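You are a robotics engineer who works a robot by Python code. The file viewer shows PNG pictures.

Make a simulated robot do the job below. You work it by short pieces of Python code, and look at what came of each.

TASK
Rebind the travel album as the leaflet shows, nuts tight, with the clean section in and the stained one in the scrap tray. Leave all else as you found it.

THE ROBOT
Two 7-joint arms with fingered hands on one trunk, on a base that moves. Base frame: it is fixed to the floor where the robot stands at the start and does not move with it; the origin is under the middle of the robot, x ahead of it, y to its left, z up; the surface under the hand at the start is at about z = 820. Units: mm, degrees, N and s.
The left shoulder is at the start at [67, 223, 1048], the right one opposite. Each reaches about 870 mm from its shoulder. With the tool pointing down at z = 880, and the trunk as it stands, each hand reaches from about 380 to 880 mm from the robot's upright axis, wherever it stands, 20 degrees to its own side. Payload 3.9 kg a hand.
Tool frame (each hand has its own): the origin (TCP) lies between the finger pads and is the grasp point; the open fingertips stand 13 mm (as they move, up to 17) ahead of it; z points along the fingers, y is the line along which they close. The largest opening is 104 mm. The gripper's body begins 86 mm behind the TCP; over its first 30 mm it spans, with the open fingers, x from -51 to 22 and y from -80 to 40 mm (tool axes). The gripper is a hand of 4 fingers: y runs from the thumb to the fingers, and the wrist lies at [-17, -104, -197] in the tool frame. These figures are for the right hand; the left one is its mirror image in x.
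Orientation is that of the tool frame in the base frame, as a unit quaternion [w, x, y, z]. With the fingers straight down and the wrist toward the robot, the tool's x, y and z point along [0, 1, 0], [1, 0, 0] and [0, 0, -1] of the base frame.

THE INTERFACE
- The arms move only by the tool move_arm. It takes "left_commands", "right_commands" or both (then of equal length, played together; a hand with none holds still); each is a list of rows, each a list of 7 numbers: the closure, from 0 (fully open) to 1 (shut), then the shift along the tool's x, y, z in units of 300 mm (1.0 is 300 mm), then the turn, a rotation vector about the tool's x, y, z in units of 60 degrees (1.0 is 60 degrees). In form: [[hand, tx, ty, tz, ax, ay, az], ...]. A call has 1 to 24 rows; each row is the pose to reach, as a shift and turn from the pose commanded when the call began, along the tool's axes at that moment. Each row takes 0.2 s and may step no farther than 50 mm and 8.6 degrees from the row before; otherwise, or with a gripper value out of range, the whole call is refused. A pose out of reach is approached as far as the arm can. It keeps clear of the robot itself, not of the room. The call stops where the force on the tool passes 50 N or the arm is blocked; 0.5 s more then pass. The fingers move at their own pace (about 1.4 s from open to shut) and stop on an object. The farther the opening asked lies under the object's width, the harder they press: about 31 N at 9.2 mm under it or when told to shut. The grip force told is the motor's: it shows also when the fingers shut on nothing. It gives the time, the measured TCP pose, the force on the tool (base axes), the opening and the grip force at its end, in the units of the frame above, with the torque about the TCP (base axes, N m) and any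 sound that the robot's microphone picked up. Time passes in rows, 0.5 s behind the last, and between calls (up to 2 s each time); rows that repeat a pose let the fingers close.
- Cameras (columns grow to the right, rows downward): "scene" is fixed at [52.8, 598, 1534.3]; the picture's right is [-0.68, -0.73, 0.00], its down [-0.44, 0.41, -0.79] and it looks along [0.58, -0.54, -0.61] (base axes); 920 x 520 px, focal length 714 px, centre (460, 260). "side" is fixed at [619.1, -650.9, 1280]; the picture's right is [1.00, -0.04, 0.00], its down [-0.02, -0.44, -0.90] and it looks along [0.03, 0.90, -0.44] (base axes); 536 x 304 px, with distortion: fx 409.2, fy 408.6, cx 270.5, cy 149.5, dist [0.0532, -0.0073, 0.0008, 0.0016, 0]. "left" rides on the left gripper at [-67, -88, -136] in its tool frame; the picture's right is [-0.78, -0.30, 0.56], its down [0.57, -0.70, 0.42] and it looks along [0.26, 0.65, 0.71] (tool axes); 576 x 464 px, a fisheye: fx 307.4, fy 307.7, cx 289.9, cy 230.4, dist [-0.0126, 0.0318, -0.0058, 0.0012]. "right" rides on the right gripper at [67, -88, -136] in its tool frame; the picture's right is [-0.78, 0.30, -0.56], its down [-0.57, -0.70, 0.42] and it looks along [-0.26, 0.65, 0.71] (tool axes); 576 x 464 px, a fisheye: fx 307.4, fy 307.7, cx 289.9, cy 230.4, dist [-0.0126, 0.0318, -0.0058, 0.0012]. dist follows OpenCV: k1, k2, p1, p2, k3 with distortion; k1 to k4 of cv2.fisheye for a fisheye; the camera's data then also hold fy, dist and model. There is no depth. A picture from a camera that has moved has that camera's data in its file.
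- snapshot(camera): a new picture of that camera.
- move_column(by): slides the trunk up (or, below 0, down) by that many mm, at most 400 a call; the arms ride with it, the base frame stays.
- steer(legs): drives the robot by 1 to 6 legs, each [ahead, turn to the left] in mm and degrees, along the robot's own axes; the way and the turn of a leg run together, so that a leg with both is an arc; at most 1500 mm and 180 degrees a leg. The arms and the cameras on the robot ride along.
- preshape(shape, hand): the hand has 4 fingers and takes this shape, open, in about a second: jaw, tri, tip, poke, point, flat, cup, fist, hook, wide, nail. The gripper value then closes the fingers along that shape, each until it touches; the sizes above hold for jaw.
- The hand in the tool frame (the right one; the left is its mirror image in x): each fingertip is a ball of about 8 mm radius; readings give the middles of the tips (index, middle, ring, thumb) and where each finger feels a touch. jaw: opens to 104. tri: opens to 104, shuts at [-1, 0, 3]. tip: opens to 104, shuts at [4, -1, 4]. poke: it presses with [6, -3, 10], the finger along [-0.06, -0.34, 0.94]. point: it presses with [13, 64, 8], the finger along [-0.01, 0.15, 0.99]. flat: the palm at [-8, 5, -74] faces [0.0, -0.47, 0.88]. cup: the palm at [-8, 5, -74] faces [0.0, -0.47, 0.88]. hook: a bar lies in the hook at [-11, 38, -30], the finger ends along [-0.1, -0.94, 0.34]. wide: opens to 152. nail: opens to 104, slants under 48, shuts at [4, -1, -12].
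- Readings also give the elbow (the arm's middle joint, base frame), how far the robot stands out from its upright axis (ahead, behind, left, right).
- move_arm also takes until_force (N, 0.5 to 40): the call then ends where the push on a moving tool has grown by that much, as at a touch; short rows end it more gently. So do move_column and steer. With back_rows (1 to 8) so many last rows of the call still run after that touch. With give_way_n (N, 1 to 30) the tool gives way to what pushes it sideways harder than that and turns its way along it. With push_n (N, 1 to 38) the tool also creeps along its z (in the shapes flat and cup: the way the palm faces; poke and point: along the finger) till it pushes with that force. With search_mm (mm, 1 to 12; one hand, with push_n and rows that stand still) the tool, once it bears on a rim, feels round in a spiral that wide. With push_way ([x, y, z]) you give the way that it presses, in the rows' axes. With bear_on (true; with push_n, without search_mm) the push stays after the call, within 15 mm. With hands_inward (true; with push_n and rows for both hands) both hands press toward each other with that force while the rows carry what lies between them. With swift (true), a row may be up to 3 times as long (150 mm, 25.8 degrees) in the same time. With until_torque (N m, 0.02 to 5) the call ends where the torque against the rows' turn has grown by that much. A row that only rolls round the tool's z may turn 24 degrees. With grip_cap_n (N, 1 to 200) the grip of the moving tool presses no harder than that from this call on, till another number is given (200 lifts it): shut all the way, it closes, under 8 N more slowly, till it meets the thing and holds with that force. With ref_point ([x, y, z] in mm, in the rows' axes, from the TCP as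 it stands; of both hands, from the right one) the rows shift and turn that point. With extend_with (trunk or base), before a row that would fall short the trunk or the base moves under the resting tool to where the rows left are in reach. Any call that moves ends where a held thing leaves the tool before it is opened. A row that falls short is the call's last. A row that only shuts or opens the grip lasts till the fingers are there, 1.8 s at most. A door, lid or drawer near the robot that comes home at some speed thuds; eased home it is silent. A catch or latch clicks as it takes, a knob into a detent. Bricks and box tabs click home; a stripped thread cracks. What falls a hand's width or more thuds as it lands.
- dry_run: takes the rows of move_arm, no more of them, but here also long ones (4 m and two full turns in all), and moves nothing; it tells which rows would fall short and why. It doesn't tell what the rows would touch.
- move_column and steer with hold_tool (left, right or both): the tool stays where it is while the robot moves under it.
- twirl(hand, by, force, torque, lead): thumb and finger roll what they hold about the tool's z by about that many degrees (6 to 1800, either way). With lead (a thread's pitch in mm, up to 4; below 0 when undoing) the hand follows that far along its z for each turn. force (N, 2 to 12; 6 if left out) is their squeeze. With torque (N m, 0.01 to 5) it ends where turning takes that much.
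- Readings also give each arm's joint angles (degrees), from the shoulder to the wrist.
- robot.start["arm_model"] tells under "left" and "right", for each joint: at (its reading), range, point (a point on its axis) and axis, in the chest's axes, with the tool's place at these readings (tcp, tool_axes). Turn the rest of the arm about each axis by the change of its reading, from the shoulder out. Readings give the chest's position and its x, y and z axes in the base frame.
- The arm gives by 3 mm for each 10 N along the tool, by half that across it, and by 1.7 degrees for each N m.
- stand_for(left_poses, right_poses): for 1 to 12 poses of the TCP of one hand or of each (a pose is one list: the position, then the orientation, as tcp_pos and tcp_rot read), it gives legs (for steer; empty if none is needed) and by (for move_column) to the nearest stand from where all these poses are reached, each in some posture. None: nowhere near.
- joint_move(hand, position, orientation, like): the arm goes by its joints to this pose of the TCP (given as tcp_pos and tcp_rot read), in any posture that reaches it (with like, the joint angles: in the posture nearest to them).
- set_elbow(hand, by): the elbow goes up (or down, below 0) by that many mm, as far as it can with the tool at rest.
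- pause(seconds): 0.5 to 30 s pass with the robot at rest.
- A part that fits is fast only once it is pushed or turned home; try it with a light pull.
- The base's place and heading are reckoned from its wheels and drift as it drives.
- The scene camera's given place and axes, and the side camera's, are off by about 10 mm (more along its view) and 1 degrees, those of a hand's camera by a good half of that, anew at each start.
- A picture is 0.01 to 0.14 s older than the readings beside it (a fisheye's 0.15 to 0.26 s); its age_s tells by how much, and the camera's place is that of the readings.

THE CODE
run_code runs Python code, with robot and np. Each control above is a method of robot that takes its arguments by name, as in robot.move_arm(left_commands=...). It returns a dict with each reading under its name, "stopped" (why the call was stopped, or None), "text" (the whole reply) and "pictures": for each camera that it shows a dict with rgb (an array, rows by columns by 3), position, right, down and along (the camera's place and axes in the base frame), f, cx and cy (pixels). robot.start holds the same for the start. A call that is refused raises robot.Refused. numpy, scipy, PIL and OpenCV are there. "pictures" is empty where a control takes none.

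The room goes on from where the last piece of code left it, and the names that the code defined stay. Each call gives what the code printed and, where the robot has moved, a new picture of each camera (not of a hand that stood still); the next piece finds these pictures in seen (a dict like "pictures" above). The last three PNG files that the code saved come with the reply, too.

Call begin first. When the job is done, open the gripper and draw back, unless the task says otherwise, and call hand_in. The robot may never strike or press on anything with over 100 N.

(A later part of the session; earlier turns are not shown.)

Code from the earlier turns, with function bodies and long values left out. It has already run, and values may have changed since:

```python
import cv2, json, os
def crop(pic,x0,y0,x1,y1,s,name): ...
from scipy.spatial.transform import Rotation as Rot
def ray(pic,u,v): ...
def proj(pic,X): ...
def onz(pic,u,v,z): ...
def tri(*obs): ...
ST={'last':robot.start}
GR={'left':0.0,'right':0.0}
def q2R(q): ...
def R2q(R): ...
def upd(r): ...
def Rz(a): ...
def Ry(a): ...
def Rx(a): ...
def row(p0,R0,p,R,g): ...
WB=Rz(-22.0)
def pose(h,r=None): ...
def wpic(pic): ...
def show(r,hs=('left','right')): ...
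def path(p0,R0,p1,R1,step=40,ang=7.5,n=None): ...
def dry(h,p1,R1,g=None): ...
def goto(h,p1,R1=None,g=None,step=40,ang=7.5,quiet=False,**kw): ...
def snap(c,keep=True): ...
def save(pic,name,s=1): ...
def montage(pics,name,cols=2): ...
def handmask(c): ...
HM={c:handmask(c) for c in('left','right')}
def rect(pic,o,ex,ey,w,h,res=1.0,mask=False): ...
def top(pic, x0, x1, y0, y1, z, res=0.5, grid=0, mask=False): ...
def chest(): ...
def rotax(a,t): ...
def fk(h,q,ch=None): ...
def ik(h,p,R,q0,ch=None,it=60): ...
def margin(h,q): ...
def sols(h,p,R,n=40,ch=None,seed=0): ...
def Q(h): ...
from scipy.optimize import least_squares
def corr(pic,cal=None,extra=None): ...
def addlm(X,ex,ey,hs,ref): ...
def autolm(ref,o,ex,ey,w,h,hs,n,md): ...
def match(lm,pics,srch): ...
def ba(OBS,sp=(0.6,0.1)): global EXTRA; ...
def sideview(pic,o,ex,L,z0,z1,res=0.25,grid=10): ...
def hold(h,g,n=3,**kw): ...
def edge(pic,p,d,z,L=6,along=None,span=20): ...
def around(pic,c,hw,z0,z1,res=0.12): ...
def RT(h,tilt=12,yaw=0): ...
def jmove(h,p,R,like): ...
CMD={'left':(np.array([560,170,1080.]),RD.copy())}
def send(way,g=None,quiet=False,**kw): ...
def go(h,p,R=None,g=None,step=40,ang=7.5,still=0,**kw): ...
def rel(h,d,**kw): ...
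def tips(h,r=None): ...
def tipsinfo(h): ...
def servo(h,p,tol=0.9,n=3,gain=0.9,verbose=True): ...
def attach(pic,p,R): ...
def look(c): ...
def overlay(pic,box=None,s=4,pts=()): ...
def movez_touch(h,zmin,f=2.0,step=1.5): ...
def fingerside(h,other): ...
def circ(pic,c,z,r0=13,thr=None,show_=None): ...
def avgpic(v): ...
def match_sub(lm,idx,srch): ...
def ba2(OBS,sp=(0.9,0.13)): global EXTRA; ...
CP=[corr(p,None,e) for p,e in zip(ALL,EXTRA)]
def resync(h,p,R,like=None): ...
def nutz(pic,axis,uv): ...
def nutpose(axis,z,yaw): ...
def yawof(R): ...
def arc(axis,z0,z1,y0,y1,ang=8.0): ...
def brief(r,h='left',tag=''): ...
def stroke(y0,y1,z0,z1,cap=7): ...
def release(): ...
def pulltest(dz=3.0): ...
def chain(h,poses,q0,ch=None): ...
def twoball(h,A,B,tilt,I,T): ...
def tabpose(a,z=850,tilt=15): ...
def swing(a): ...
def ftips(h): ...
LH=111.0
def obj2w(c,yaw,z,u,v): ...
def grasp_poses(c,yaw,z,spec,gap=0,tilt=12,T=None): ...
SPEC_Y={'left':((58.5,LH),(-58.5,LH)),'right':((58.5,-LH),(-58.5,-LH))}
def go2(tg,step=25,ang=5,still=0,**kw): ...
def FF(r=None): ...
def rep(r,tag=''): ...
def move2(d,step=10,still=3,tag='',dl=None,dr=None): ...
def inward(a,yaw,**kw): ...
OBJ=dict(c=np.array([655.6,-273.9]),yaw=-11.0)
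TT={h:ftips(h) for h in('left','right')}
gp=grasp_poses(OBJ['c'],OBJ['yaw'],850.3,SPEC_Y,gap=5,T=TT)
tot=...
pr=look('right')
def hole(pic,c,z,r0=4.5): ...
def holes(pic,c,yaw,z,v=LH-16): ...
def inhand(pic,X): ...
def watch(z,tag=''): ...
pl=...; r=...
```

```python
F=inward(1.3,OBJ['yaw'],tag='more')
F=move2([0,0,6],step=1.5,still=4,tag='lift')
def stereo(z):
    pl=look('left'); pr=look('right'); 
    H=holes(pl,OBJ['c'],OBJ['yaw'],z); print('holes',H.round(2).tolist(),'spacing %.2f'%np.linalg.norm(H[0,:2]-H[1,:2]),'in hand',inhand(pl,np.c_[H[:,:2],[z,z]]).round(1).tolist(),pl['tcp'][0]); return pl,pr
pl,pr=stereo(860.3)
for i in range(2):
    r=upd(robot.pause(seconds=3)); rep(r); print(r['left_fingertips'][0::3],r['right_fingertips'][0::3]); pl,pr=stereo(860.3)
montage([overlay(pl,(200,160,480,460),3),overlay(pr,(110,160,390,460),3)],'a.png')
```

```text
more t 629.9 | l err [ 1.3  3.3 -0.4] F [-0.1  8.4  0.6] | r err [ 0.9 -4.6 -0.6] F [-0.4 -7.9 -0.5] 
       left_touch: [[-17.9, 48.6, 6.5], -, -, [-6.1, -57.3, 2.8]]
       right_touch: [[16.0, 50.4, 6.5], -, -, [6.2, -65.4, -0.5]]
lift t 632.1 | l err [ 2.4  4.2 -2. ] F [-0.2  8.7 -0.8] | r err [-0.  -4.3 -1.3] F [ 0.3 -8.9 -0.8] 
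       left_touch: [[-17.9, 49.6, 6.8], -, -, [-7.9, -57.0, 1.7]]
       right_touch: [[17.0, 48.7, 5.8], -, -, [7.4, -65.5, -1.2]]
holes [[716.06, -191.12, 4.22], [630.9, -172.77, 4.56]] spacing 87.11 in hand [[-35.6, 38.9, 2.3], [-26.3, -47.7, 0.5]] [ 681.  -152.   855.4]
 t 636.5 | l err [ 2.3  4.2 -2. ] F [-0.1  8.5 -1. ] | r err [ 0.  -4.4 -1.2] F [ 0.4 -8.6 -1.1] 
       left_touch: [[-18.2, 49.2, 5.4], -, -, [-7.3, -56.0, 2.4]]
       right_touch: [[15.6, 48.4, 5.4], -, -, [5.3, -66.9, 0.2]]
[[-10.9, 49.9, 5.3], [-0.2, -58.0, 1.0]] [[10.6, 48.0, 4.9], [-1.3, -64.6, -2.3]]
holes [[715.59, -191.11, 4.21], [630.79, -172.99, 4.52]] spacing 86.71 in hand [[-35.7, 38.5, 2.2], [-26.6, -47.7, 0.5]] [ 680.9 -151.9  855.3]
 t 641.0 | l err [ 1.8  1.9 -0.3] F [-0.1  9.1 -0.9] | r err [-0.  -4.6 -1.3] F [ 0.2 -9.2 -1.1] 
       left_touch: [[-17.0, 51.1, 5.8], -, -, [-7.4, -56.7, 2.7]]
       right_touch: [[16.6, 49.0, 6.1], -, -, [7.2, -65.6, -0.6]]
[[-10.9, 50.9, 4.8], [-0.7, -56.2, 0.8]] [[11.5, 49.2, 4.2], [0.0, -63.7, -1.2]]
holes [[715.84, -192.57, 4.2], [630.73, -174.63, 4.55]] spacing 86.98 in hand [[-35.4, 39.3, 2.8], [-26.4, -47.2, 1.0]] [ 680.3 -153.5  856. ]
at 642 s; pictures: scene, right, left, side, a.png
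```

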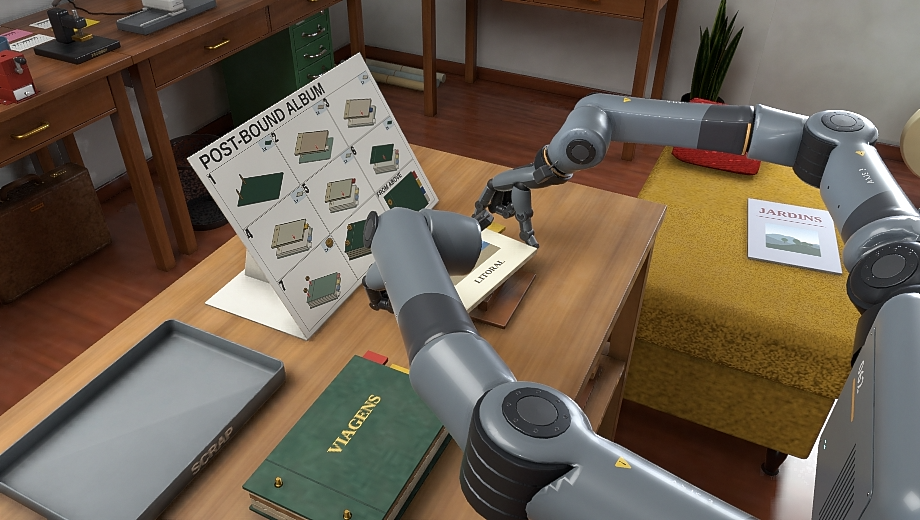

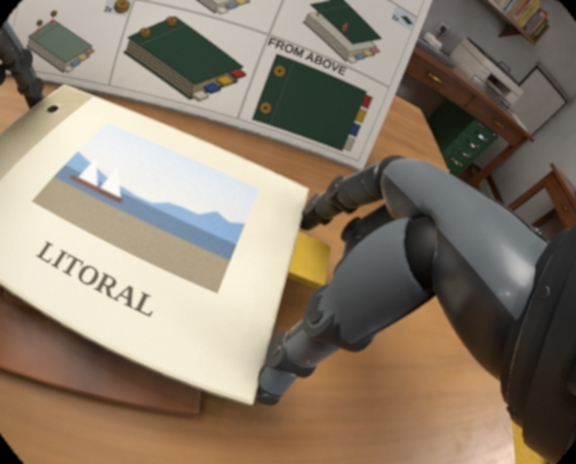

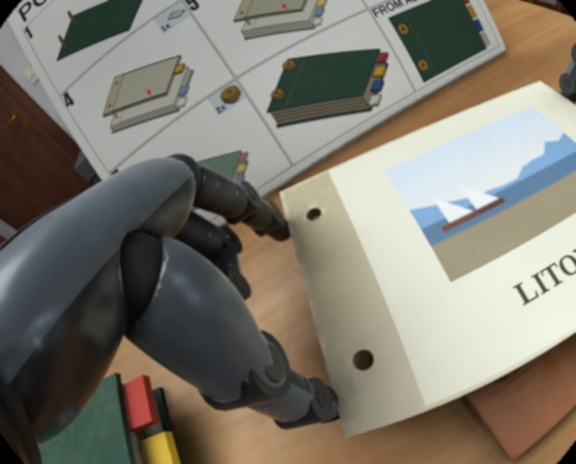

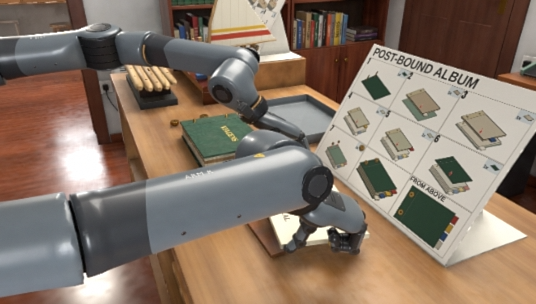

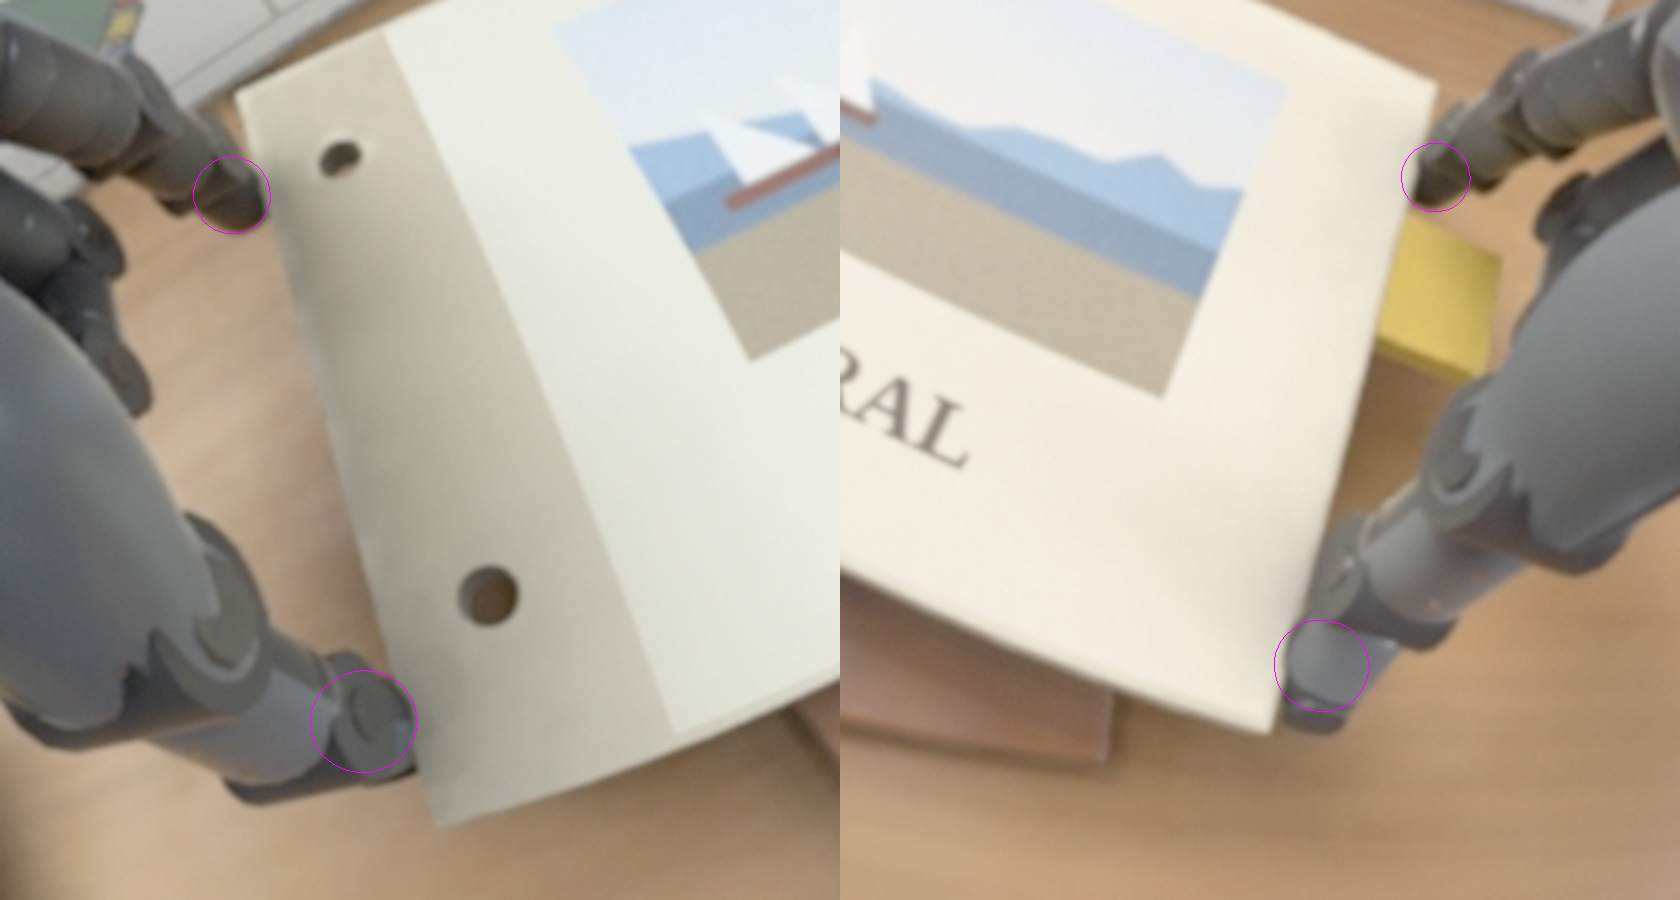

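```python
def model(kind):
    L,W,hv={'sec':(111,76,95),'cov':(114,80,95)}[kind]; P=[];N=[];K=[]
    for v in np.arange(-L+4,L-3,5.):
        for s in(1,-1): P.append([s*W,v,0]); N.append([s,0,0]); K.append(0)
    for u in np.arange(-W+3,W-2,3.):
        P.append([u,L,0]); N.append([0,1,0]); K.append(1); P.append([u,-L,0]); N.append([0,-1,0]); K.append(2)
    for u in(45,-45):
        for t in np.linspace(0,2*np.pi,24,endpoint=False):
            n=np.array([np.cos(t),np.sin(t),0]); P.append(np.array([u,hv,0])+4.5*n); N.append(n); K.append(3)
    return np.array(P,float),np.array(N,float),np.array(K)
def xR(x): return Rot.from_euler('xyz',x[3:6],degrees=True).as_matrix()
def fingermask(pic):
    m=HM[pic['cam']].copy() if pic['cam'] in HM else np.full(pic['rgb'].shape[:2],255,np.uint8)
    if pic['cam'] in HM:
        yy,xx=np.mgrid[:464,:576]; m[:]=255; m[np.hypot(xx-290,yy-230)>335]=0
        g=pic['rgb'].astype(int); grey=(g.max(2)-g.min(2)<22)&(g.mean(2)<125)&(cv2.dilate(255-HM[pic['cam']],np.ones((41,41),np.uint8))>0)
        m[cv2.dilate(cv2.morphologyEx(grey.astype(np.uint8),cv2.MORPH_OPEN,np.ones((7,7),np.uint8)),np.ones((9,9),np.uint8))>0]=0
    return m
def fitplate(pics,x0,kind='sec',useholes=True,srch=(5,3,2),flat=False,skip=None):
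    P_,N_,K_=model(kind); x=np.array(x0,float); masks=[fingermask(p) for p in pics]
    keep=np.ones(len(P_),bool) if useholes else K_!=3
    if skip is not None: keep&=~skip(P_,K_)
    P_,N_,K_=P_[keep],N_[keep],K_[keep]
    for sr in srch:
        R=xR(x); obs=[]
        for pic,m in zip(pics,masks):
            ss=np.arange(-sr,sr+0.01,0.1); X=(P_[:,None]+ss[None,:,None]*N_[:,None])@R.T+x[:3]
            uv=proj(pic,X.reshape(-1,3)).reshape(len(P_),-1,2).astype(np.float32)
            g=cv2.remap((pic['rgb']/255.).astype(np.float32)**1.5,uv[...,0],uv[...,1],cv2.INTER_CUBIC); ok=cv2.remap(m,uv[...,0],uv[...,1],cv2.INTER_NEAREST).min(1)>0
            d=np.linalg.norm(np.gradient(cv2.GaussianBlur(g,(0,0),sigmaX=3,sigmaY=0.01,borderType=cv2.BORDER_REPLICATE),axis=1),axis=2)
            k=d.argmax(1); st=d.max(1); ok&=(k>1)&(k<len(ss)-2)&(st>0.0025)
            i=np.where(ok)[0]; u=uv[i,k[i]]
            T=np.cross([0,0,1.],N_[i]); a=proj(pic,P_[i]@R.T+x[:3]); b=proj(pic,(P_[i]+0.5*T)@R.T+x[:3]); t=(b-a)/np.linalg.norm(b-a,axis=1)[:,None]
            obs.append((pic,i,u,np.c_[-t[:,1],t[:,0]]))
        def f(y):
            Rr=xR(y); r=[((proj(pic,P_[i]@Rr.T+y[:3])-u)*n).sum(1) for pic,i,u,n in obs if len(i)]
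            return np.r_[np.concatenate(r),(y[3:5])*(30 if flat else 0.05),(y[2]-x0[2])*(30 if flat else 0.02)]
        s=least_squares(f,x,loss='cauchy',f_scale=0.5); x=s.x
    return x,(sum(len(o[1]) for o in obs),round(float(np.median(np.abs(s.fun))),2))
def o2w(x,u,v,w=0): return xR(x)@np.array([u,v,w],float)+x[:3]
def report(x,pl=None,pr=None,kind='sec'):
    L={'sec':111,'cov':114}[kind]
    print('  pose',x[:3],'rx %.2f ry %.2f yaw %.2f'%tuple(x[3:]),'holes',o2w(x,45,95),o2w(x,-45,95))
    for pic in (pl,pr):
        if pic is None: continue
        p,R=pic['tcp']; t=p+pic['tips'][[0,3]]@R.T; print('    balls in sheet frame',pic['cam'],((t-x[:3])@xR(x)).round(1).tolist())
x0=[656,-274,858,0,0,-11.3]
for pp in ([pl],[pr],[pl,pr]):
    x,q=fitplate(pp,x0); print(q); report(x,*[p if any(p is a for a in pp) else None for p in (pl,pr)])
```

```text
(138, 0.29)
  pose [ 656.1 -276.3  858.2] rx 0.07 ry 1.89 yaw -11.58 holes [ 719.2 -192.3  856.9] [ 631.1 -174.2  859.8]
    balls in sheet frame left [[51.0, 118.7, -3.3], [-56.6, 118.7, -4.9]]
(138, 0.2)
  pose [ 656.1 -273.5  857.5] rx -0.34 ry 0.86 yaw -11.76 holes [ 719.5 -189.6  856.3] [ 631.4 -171.3  857.6]
    balls in sheet frame right [[51.9, -117.2, -4.6], [-61.7, -118.0, -2.9]]
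(261, 0.35)
  pose [ 656.2 -273.8  857. ] rx -0.30 ry 0.59 yaw -11.86 holes [ 719.8 -190.1  856.1] [ 631.7 -171.6  857. ]
    balls in sheet frame left [[50.7, 116.5, -2.5], [-56.9, 116.0, -1.6]]
    balls in sheet frame right [[51.9, -116.7, -4.3], [-61.7, -117.7, -2.0]]
at 642 s; pictures: none, as the robot has not moved
```

```python
ps=look('scene')
montage([top(CP[8],360,620,-480,0,821,0.6,20),top(CP[5],360,620,-480,0,821,0.6,20),top(ps,360,620,-480,0,821,0.6,20),top(CP[3],360,620,-480,0,821,0.6,20)],'a.png',2)
def carry_targets(d,dyaw=0,c=None):
    c=np.r_[OBJ['c'],0] if c is None else np.array(c,float)
    return {h:(c+Rz(dyaw)@(CMD[h][0]-c)+np.array(d,float),Rz(dyaw)@CMD[h][1]) for h in('left','right')}
def dry2(tgs):
    cur=dict(CMD); way={h:[] for h in cur}
    for tg in tgs:
        for h in way: way[h]+=path(*cur[h],*tg[h],n=4); cur[h]=tg[h]
    r=robot.dry_run(**{h+'_commands':[row(*CMD[h],p,R,GR[h]) for p,R in way[h]] for h in way}); print(r['text'].split('\n')[0:2] if not r['text'].startswith('every') else 'reach ok')
dry2([carry_targets([0,0,20]),carry_targets([-202,46,20]),carry_targets([-202,46,-26])])
```

```text
reach ok
at 646 s; pictures: scene, side, a.png
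```

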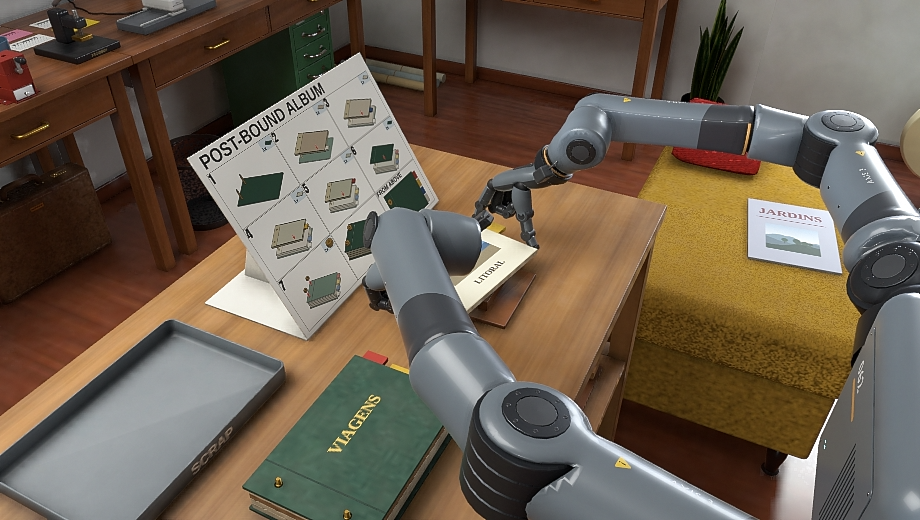

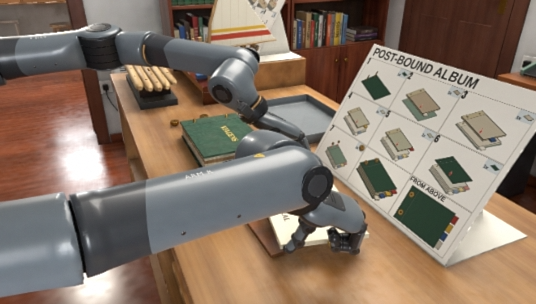

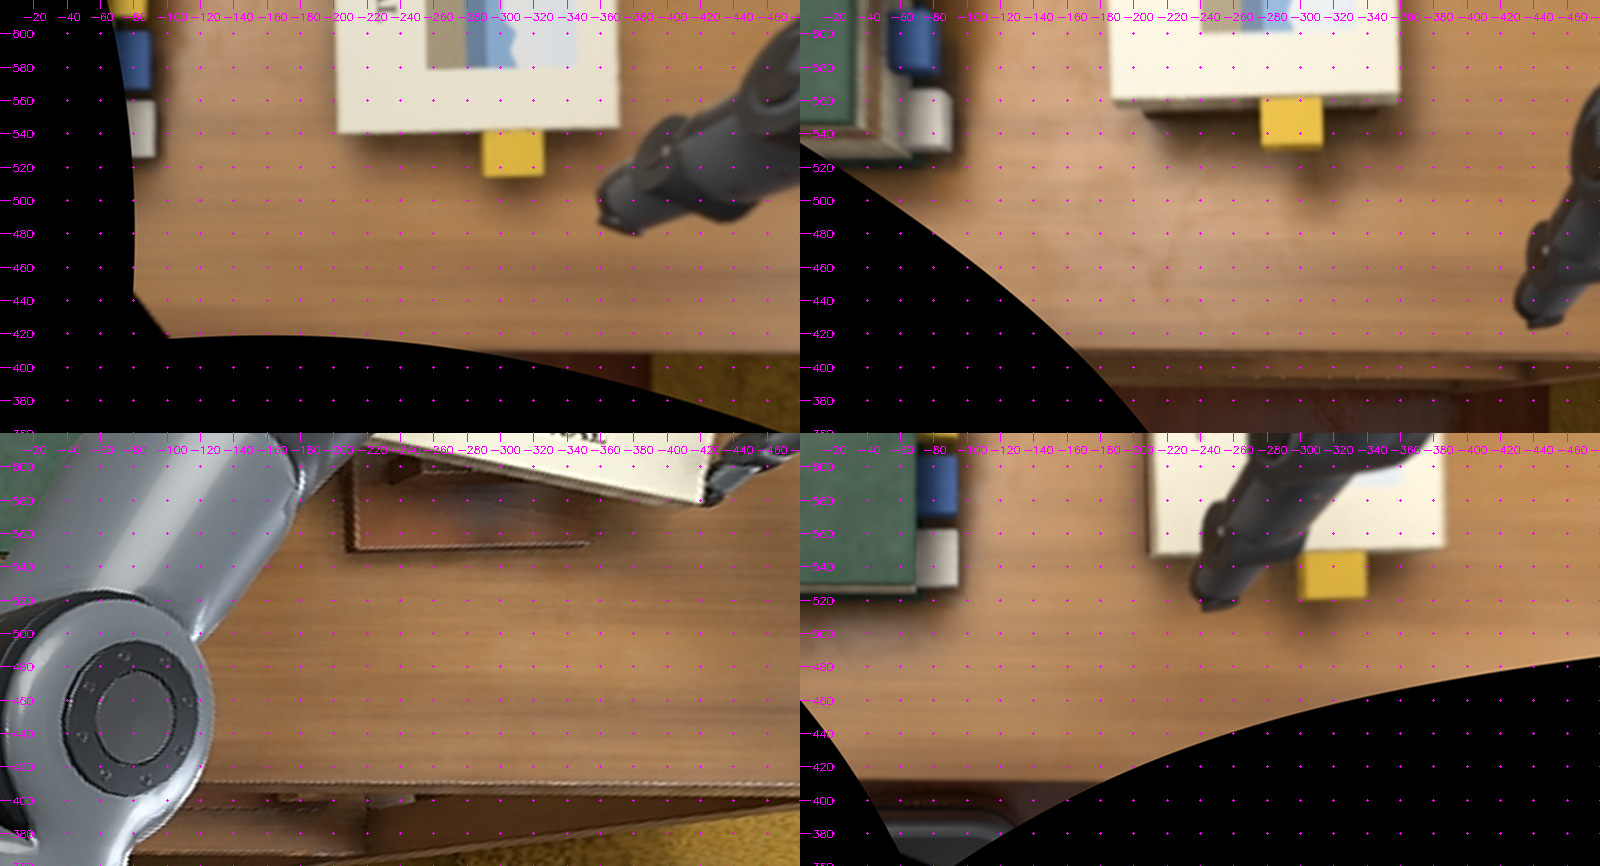

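```python
def sq(F,yaw): 
    v=Rz(yaw)@np.array([0,1.,0]); return (F['left']@v-F['right']@v)/2
def carry(d,dyaw=0,seg=70,step=8,target=8.5,tag='',ang=1.5):
    d=np.array(d,float); n=max(1,int(np.ceil(np.linalg.norm(d)/seg)))
    for i in range(n):
        r=go2(carry_targets(d/n,dyaw/n),step=step,ang=ang,still=3,quiet=True); F=rep(r,tag) if (i==n-1 or r['stopped']) else FF(r)
        if r['stopped'] or 'out of reach' in r['text']: print('STOP',r['text'][-400:]); return False
        OBJ['c']=OBJ['c']+d[:2]/n; OBJ['yaw']+=dyaw/n; OBJ['z']=OBJ.get('z',0)+d[2]/n
        s=sq(F,OBJ['yaw']); print('   squeeze %.1f  weight %.1f'%(s,-(F['left'][2]+F['right'][2])))
        if s<2: print('LOST'); return False
        if abs(s-target)>1.5: inward(float(np.clip((target-s)/2.0,-1.5,1.5)),OBJ['yaw'],tag='   adjust')
    return True
OBJ.update(c=np.array([656.1,-274.5]),yaw=-11.8,z=857.5)
ok=carry([0,0,12],step=4) and carry([-196,46.5,0])
def see(kind='sec',**kw):
    pl=look('left'); pr=look('right'); x0=[*OBJ['c'],OBJ['z'],0,0,OBJ['yaw']]; out=[]
    for pp in ([pl],[pr],[pl,pr]):
        x,q=fitplate(pp,x0,kind,**kw); print(q,end=''); report(x,*[p if (len(pp)==1 and p is pp[0]) else None for p in (pl,pr)],kind=kind); out.append(x)
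    return pl,pr,out
pl,pr,X=see(); print(Q('left'),Q('right'))
```

```text
t 650.0 | l err [ 2.4  5.  -1.8] F [ 0.4  9.  -1. ] | r err [-1.1 -3.7 -0.4] F [-0.7 -9.4 -0.8] 
       left_touch: [[-16.7, 47.0, 5.2], -, -, [-7.9, -57.9, 1.9]]
       right_touch: [[17.4, 50.6, 6.6], -, -, [5.9, -63.7, -0.3]]
   squeeze 9.1  weight 1.8
   squeeze 9.3  weight 2.3
   squeeze 10.6  weight 2.0
   adjust t 658.5 | l err [ 2.4  1.5 -1. ] F [ 0.3  8.7 -1. ] | r err [ 0.3 -3.2 -2.2] F [-0.5 -8.6 -1.3] 
       left_touch: [[-17.4, 47.1, 6.4], -, -, [-6.4, -57.9, 2.7]]
       right_touch: [[17.2, 48.0, 5.8], -, -, [6.4, -65.5, -0.6]]
 t 661.3 | l err [ 0.5  2.1 -1.3] F [ 0.7  8.1 -0.8] | r err [ 0.4 -3.4 -1. ] F [-0.6 -8.1 -1.2] 
       left_touch: [[-17.2, 46.9, 5.6], -, -, [-6.3, -57.4, 3.1]]
       right_touch: [[16.9, 48.3, 6.4], -, -, [5.8, -65.6, -1.0]]
   squeeze 8.0  weight 1.9
(136, 0.28)  pose [ 459.6 -229.4  870.4] rx 0.10 ry 3.15 yaw -11.04 holes [ 521.9 -144.7  868.1] [ 433.7 -127.5  873.1]
    balls in sheet frame left [[48.7, 117.9, -3.2], [-55.3, 118.6, -6.7]]
(138, 0.22)  pose [ 460.6 -227.   869.8] rx -0.47 ry 1.63 yaw -11.38 holes [ 523.4 -142.7  867.7] [ 435.2 -125.   870.3]
    balls in sheet frame right [[51.4, -117.3, -3.9], [-62.1, -118.0, -2.8]]
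(275, 0.46)  pose [ 459.7 -229.3  870.2] rx 0.46 ry 2.51 yaw -11.01 holes [ 522.  -144.7  869. ] [ 433.7 -127.5  873. ]
[ 101.6   42.4  -84.   105.6 -111.4   64.7  -88.6] [  42.8  133.9  -58.5  128.8  -78.8   27.8 -138.7]
at 663 s; pictures: scene, right, left, side
```

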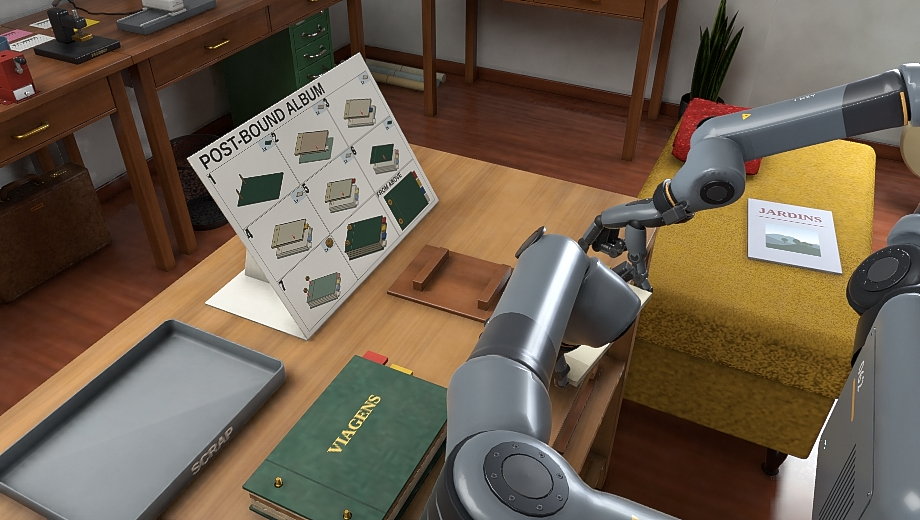

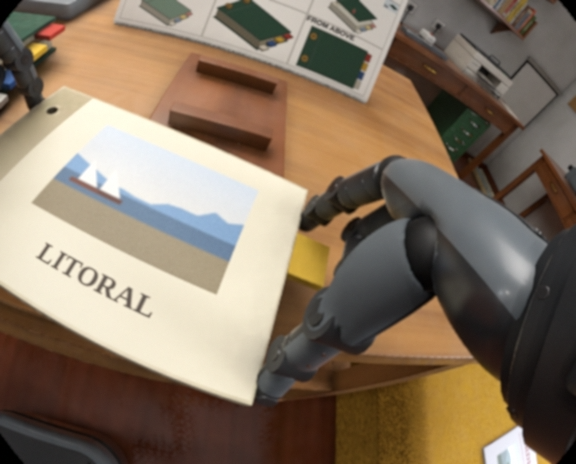

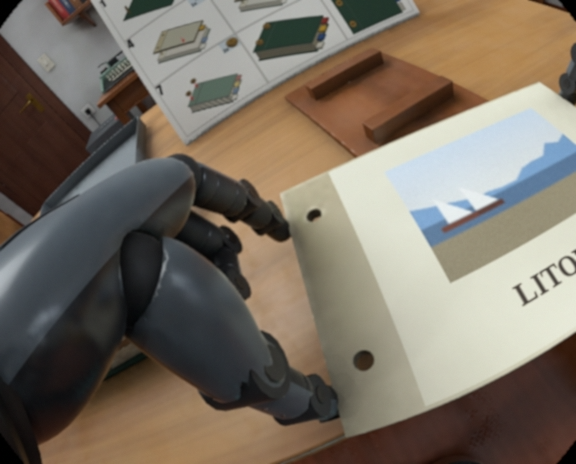

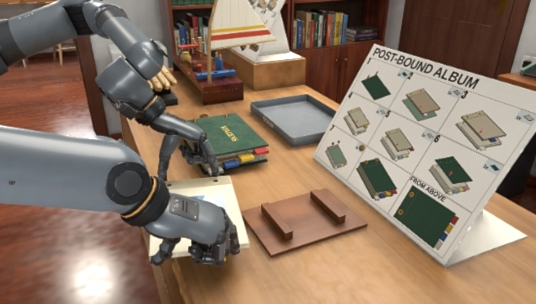

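```python
def pitch_targets(dry_deg):
    c=np.r_[OBJ['c'],OBJ['z']]; Rr=Rz(OBJ['yaw'])@Ry(dry_deg)@Rz(-OBJ['yaw'])
    return {h:(c+Rr@(CMD[h][0]-c),Rr@CMD[h][1]) for h in('left','right')}
go2(pitch_targets(-1.5),ang=0.5,quiet=True)
carry([0,0,-29],step=5)
def lower_until(thr=0.8,maxd=12,d=1.5):
    tot=0
    while tot<maxd:
        F=move2([0,0,-d],step=1.5,still=3,tag='down %.1f'%(tot+d)); tot+=d; OBJ['z']-=d
        if F['left'][2]+F['right'][2]>thr: break
    return tot
lower_until()
pl,pr,X=see()
```

```text
t 668.7 | l err [ 1.7  2.4 -0. ] F [ 1.   8.7 -1. ] | r err [ 1.3 -4.4 -0.4] F [-1.  -8.7 -0.8] 
       left_touch: [[-17.6, 46.8, 7.7], -, -, [-7.1, -57.4, 3.4]]
       right_touch: [[16.7, 47.7, 7.0], -, -, [5.6, -64.8, 0.4]]
   squeeze 8.7  weight 1.8
down 1.5 t 670.4 | l err [ 1.4  2.5 -0.3] F [ 1.4  8.7 -1. ] | r err [-0.3 -3.   0.3] F [-1.4 -8.6 -1.1] 
       left_touch: [[-16.6, 49.3, 5.8], -, -, [-6.5, -56.5, 3.1]]
       right_touch: [[17.8, 48.9, 6.2], -, -, [6.6, -65.3, -0.5]]
down 3.0 t 672.0 | l err [ 1.8  1.8 -0.4] F [ 1.5  8.8 -1.2] | r err [-0.6 -3.7 -1. ] F [-1.1 -8.6 -0.7] 
       left_touch: [[-16.9, 49.6, 6.8], -, -, [-6.7, -55.7, 3.8]]
       right_touch: [[17.2, 49.6, 5.4], -, -, [6.0, -63.8, -0.5]]
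down 4.5 t 673.7 | l err [ 1.4  1.8 -1. ] F [ 0.8  9.3 -0.9] | r err [ 0.9 -3.4 -0.8] F [-1.  -8.9 -1. ] 
       left_touch: [[-17.4, 58.8, 4.9], -, -, [-7.0, -56.3, 2.9]]
       right_touch: [[16.7, 50.1, 6.1], -, -, [6.1, -64.0, -0.2]]
down 6.0 t 675.3 | l err [ 2.1  2.4 -1.3] F [ 1.1  9.3 -1. ] | r err [ 0.4 -3.5 -0.9] F [-1.2 -8.9 -1. ] 
       left_touch: [[-18.6, 59.3, 4.8], -, -, [-7.2, -56.9, 1.7]]
       right_touch: [[16.7, 48.8, 6.2], -, -, [5.7, -64.3, -0.2]]
down 7.5 t 677.0 | l err [ 1.3  2.6 -0.8] F [ 0.7  8.1 -1.3] | r err [-0.2 -3.7 -2. ] F [-0.7 -7.9 -1.1] 
       left_touch: [[-16.6, 53.6, 6.3], -, -, [-6.6, -57.0, 3.0]]
       right_touch: [[17.0, 48.1, 6.9], -, -, [5.8, -65.3, 0.5]]
down 9.0 t 678.6 | l err [1.2 2.3 0.3] F [2.  9.8 0.3] | r err [-0.2 -4.5 -0.8] F [-1.6 -9.6 -0.9] 
       left_touch: [[-16.7, 48.1, 7.0], -, -, [-4.5, -58.3, 4.0]]
       right_touch: [[16.1, 48.6, 6.6], -, -, [6.2, -65.6, 0.1]]
down 10.5 t 680.2 | l err [1.5 1.9 1.2] F [1.5 9.4 2.4] | r err [-0.2 -2.7 -0.5] F [-1.7 -9.6 -0.5] 
       left_touch: [[-17.0, 47.8, 7.2], -, -, [-3.3, -59.3, 4.4]]
       right_touch: [[15.3, 49.7, 7.3], -, -, [5.5, -64.0, -0.1]]
(130, 0.3)  pose [ 460.5 -229.7  830.2] rx 0.50 ry 1.15 yaw -11.10 holes [ 523.  -145.2  830.1] [ 434.7 -127.9  831.9]
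    balls in sheet frame left [[50.2, 118.3, -0.6], [-55.9, 119.8, -2.8]]
(139, 0.25)  pose [ 460.2 -227.6  829.9] rx 0.09 ry 0.52 yaw -11.49 holes [ 523.2 -143.4  829.6] [ 435.  -125.5  830.5]
    balls in sheet frame right [[51.3, -117.4, -4.1], [-63.3, -117.2, -1.9]]
(266, 0.29)  pose [ 460.4 -228.3  828.6] rx 0.23 ry -0.40 yaw -11.50 holes [ 523.4 -144.1  829.3] [ 435.2 -126.2  828.7]
at 682 s; pictures: scene, right, left, side
```

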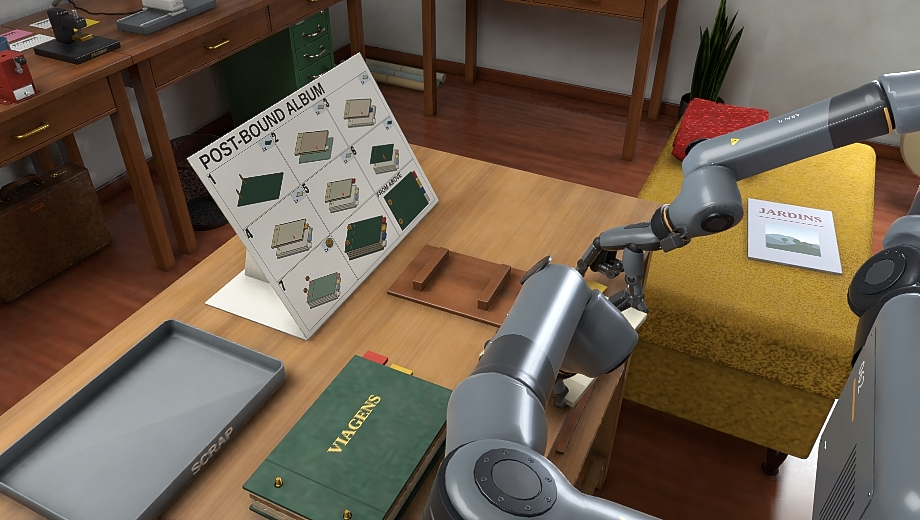

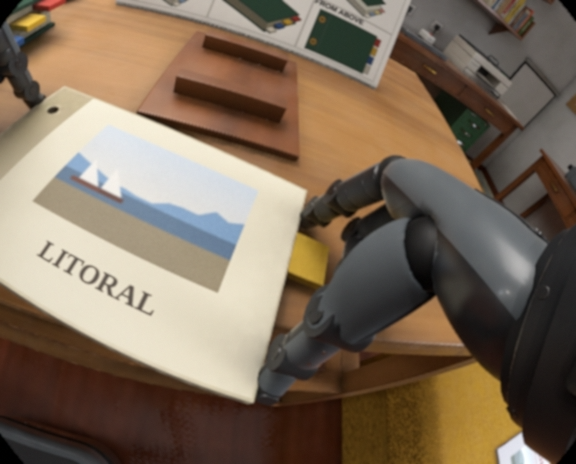

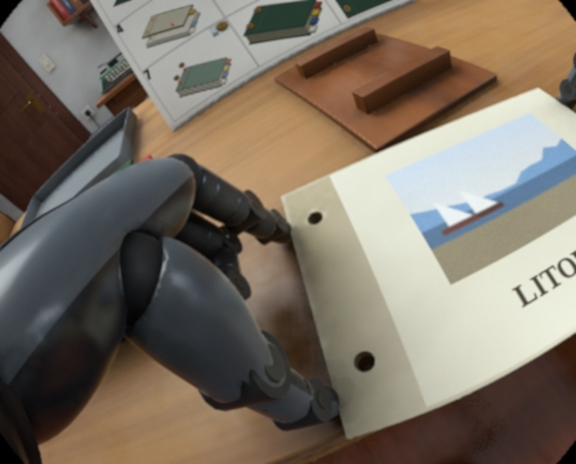

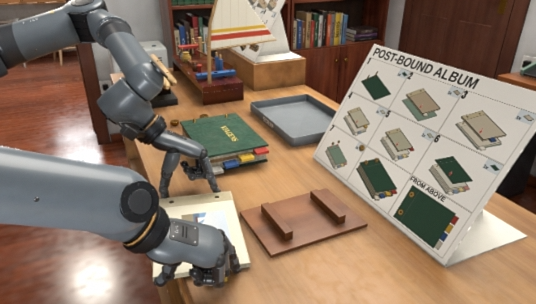

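```python
for h in('left','right'): tipsinfo(h)
move2([0,0,0.7],step=1,still=1)
inward(-3,OBJ['yaw'],tag='ease'); inward(-7,OBJ['yaw'],tag='open')
print(ST['last']['left_fingertips'][0::3],ST['last']['right_fingertips'][0::3])
move2([0,0,70],step=15,still=2)
OBJ['z']=830
pl,pr,X=see(); CLEAN=X[2].copy()
montage([top(pl,360,780,-380,-80,830,0.6,20),top(pr,360,780,-380,-80,830,0.6,20),top(pl,540,780,-380,-180,845,0.4,20)[:700,:500] if False else top(pl,360,780,-380,-80,845,0.6,20),top(pr,360,780,-380,-80,845,0.6,20)],'a.png',4)
```

```text
left index [ 532.  -123.5  829.2] thumb [ 428.2 -101.5  828.9] mid [ 480.1 -112.5  829.1]
right index [ 487.3 -352.4  826. ] thumb [ 375.1 -329.3  829.2] mid [ 431.2 -340.9  827.6]
 t 684.5 | l err [1.  2.4 0.7] F [1.3 8.4 2.7] | r err [ 0.2 -2.8 -0.8] F [-1.4 -9.7 -0.4] 
       left_touch: [[-17.1, 58.9, 6.0], -, -, [-2.5, -59.7, 3.8]]
       right_touch: [[15.8, 47.8, 7.7], -, -, [5.5, -64.8, 0.0]]
ease t 686.8 | l err [1.5 0.2 1.2] F [0.6 4.5 2.4] | r err [-0.6 -1.1  0.4] F [-0.6 -4.9 -0.6] 
       left_touch: [-, -, -, [-2.8, -58.5, 5.0]]
       right_touch: [[17.4, 49.2, 7.2], -, -, [6.8, -65.4, 0.2]]
open t 689.5 | l err [ 1.1 -0.9  2.2] F [-0.2 -0.5  1.8] | r err [ 0.7 -0.3 -0.8] F [-0.   0.1  0.2] 
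       left_touch: [-, -, -, [6.2, -61.9, 8.9]]
[[-11.6, 54.1, 3.9], [0.4, -56.3, 1.0]] [[11.4, 55.5, 4.0], [-0.3, -61.1, 1.6]]
 t 691.8 | l err [ 0.6 -0.1  1. ] F [-0.2 -0.   0.3] | r err [ 0.1 -2.   0.3] F [-0.2  0.1  0.1] 
(188, 0.19)  pose [ 459.9 -227.5  827.8] rx 0.42 ry 0.55 yaw -11.33 holes [ 522.7 -143.2  828.1] [ 434.4 -125.6  828.9]
    balls in sheet frame left [[53.9, 124.0, 72.8], [-60.8, 124.4, 69.0]]
(181, 0.2)  pose [ 459.3 -227.8  827.3] rx 0.07 ry -0.33 yaw -11.32 holes [ 522.1 -143.5  827.7] [ 433.8 -125.8  827.2]
    balls in sheet frame right [[58.2, -126.4, 71.8], [-59.0, -126.1, 69.5]]
(368, 0.32)  pose [ 459.7 -227.5  826.9] rx 0.20 ry -0.31 yaw -11.45 holes [ 522.7 -143.3  827.5] [ 434.5 -125.4  827. ]
at 692 s; pictures: scene, right, left, side, a.png
```

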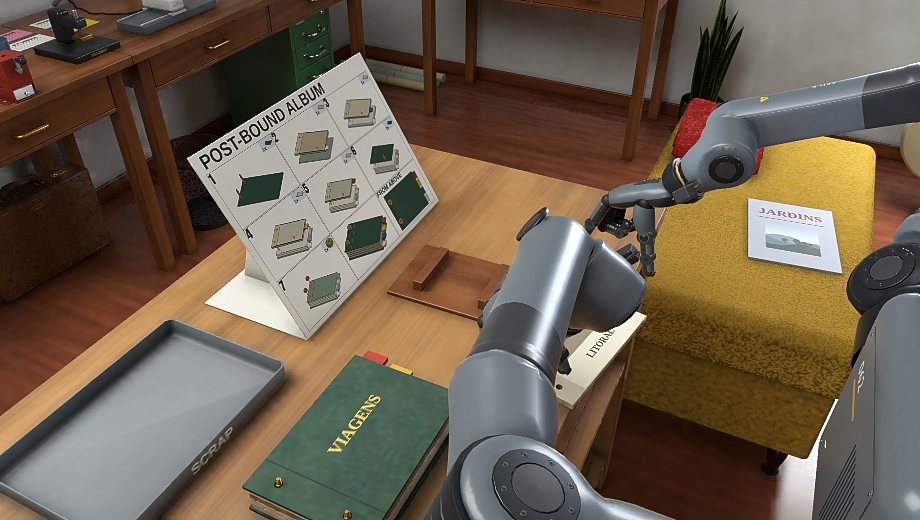

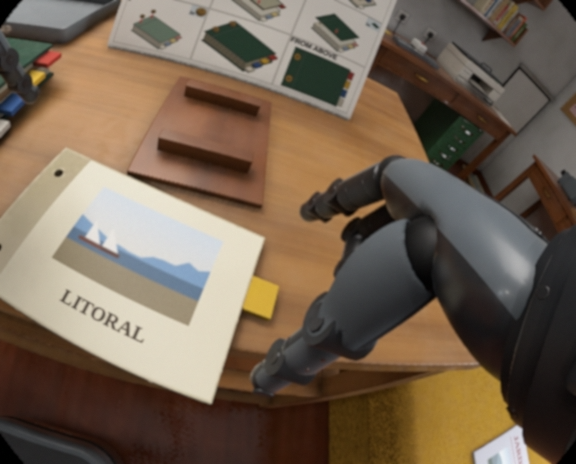

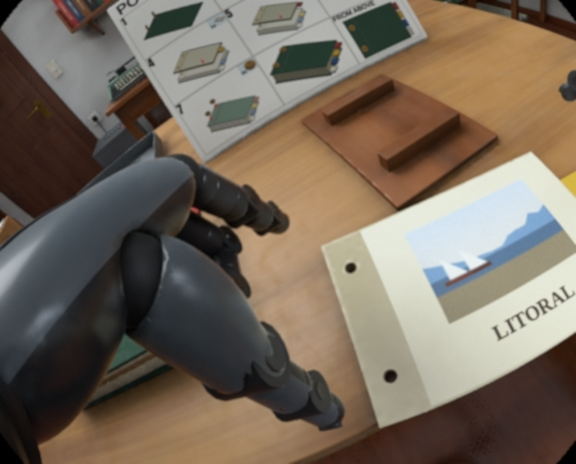

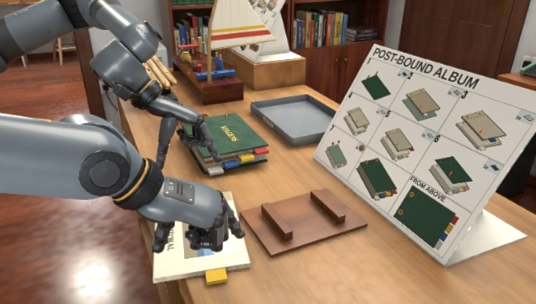

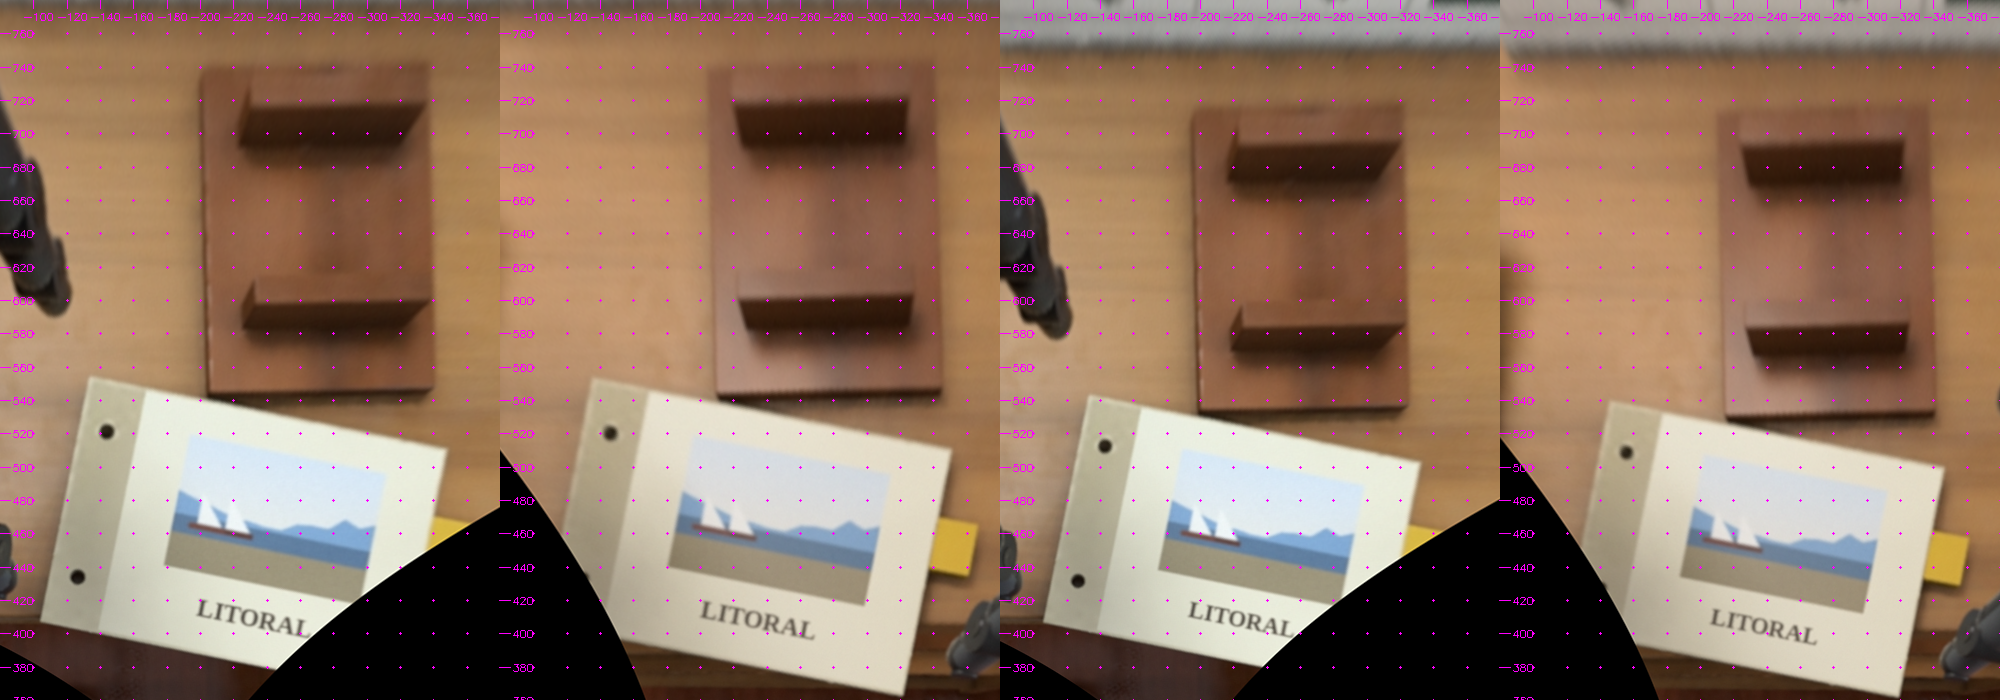

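```python
move2([0,0,60],step=30,still=0)
r=upd(robot.move_arm(left_commands=[[0.3,0,0,0,0,0,0]]*4,right_commands=[[0.3,0,0,0,0,0,0]]*4)); GR['left']=GR['right']=0.3
print(r['left_fingertips'][0::3],r['right_fingertips'][0::3])
TT={h:ftips(h) for h in('left','right')}
LC=114.0
SPEC_C={'left':((28,LC),(-60,LC)),'right':((28,-LC),(-60,-LC))}
OBJ.update(c=np.array([611.2,87.0]),yaw=0.0,z=865)
gp=grasp_poses(OBJ['c'],0,950,SPEC_C,gap=8,tilt=7,T=TT)
dry2([gp]); go2(gp,step=35,ang=6,quiet=True)
gp=grasp_poses(OBJ['c'],0,925,SPEC_C,gap=8,tilt=7,T=TT)
resync('left',*gp['left'],[70,76,-60,103,-108,62,-128]); resync('right',*gp['right'],[73,54,-58,96,-120,72,-112])
gp=grasp_poses(OBJ['c'],0,895,SPEC_C,gap=8,tilt=7,T=TT); go2(gp,step=15,still=2,quiet=True)
pl,pr,X=see('cov',useholes=False)
montage([top(pl,510,710,-70,230,865,0.4,20),top(pr,510,710,-70,230,865,0.4,20)],'a.png',2)
```

```text
t 692.7 | l err [ 0.4 -1.   1.5] F [ 0.4 -0.8  0.7] | r err [ 2.  -1.2 -0. ] F [-0.3 -0.4  0. ] 
[[-11.1, 43.2, 4.5], [-0.2, -44.8, 2.8]] [[11.1, 42.8, 3.9], [0.0, -44.5, 2.9]]
reach ok
t 698.9 stopped: None
  left [596.6 223.4 929.3] rv [-7.2 -0.6  7. ] F [ 0.2 -0.4 -0.5] T [-0.01, 0.04, 0.04] w 75.8 gf 0.0 J [  72   83  -57  102 -101   66 -132]
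   err [1.4 1.3 1.4]
t 699.8 stopped: None
  right [595.3 -47.8 927.6] rv [ 7.1 -0.5 -7.3] F [ 0.5  0.1 -0.2] T [-0.03, -0.01, -0.02] w 71.8 gf 0.1 J [  79   55  -56   97 -117   82 -113]
   err [ 0.   0.2 -0.1]
(133, 0.2)  pose [611.4  86.5 865. ] rx -0.03 ry 0.21 yaw -0.27 holes [656.8 181.3 864.8] [566.8 181.7 865.1]
    balls in sheet frame left [[27.2, 130.5, 29.2], [-61.5, 130.3, 29.1]]
(152, 0.15)  pose [609.8  86.7 867.1] rx -0.18 ry -0.03 yaw -0.34 holes [655.4 181.5 866.8] [565.4 182.  866.7]
    balls in sheet frame right [[31.0, -128.2, 27.1], [-57.0, -128.6, 26.9]]
(285, 0.3)  pose [611.3  86.2 865.9] rx 0.25 ry 0.24 yaw -0.21 holes [656.7 181.1 866.1] [566.7 181.4 866.5]
at 701 s; pictures: scene, right, left, side, a.png
```

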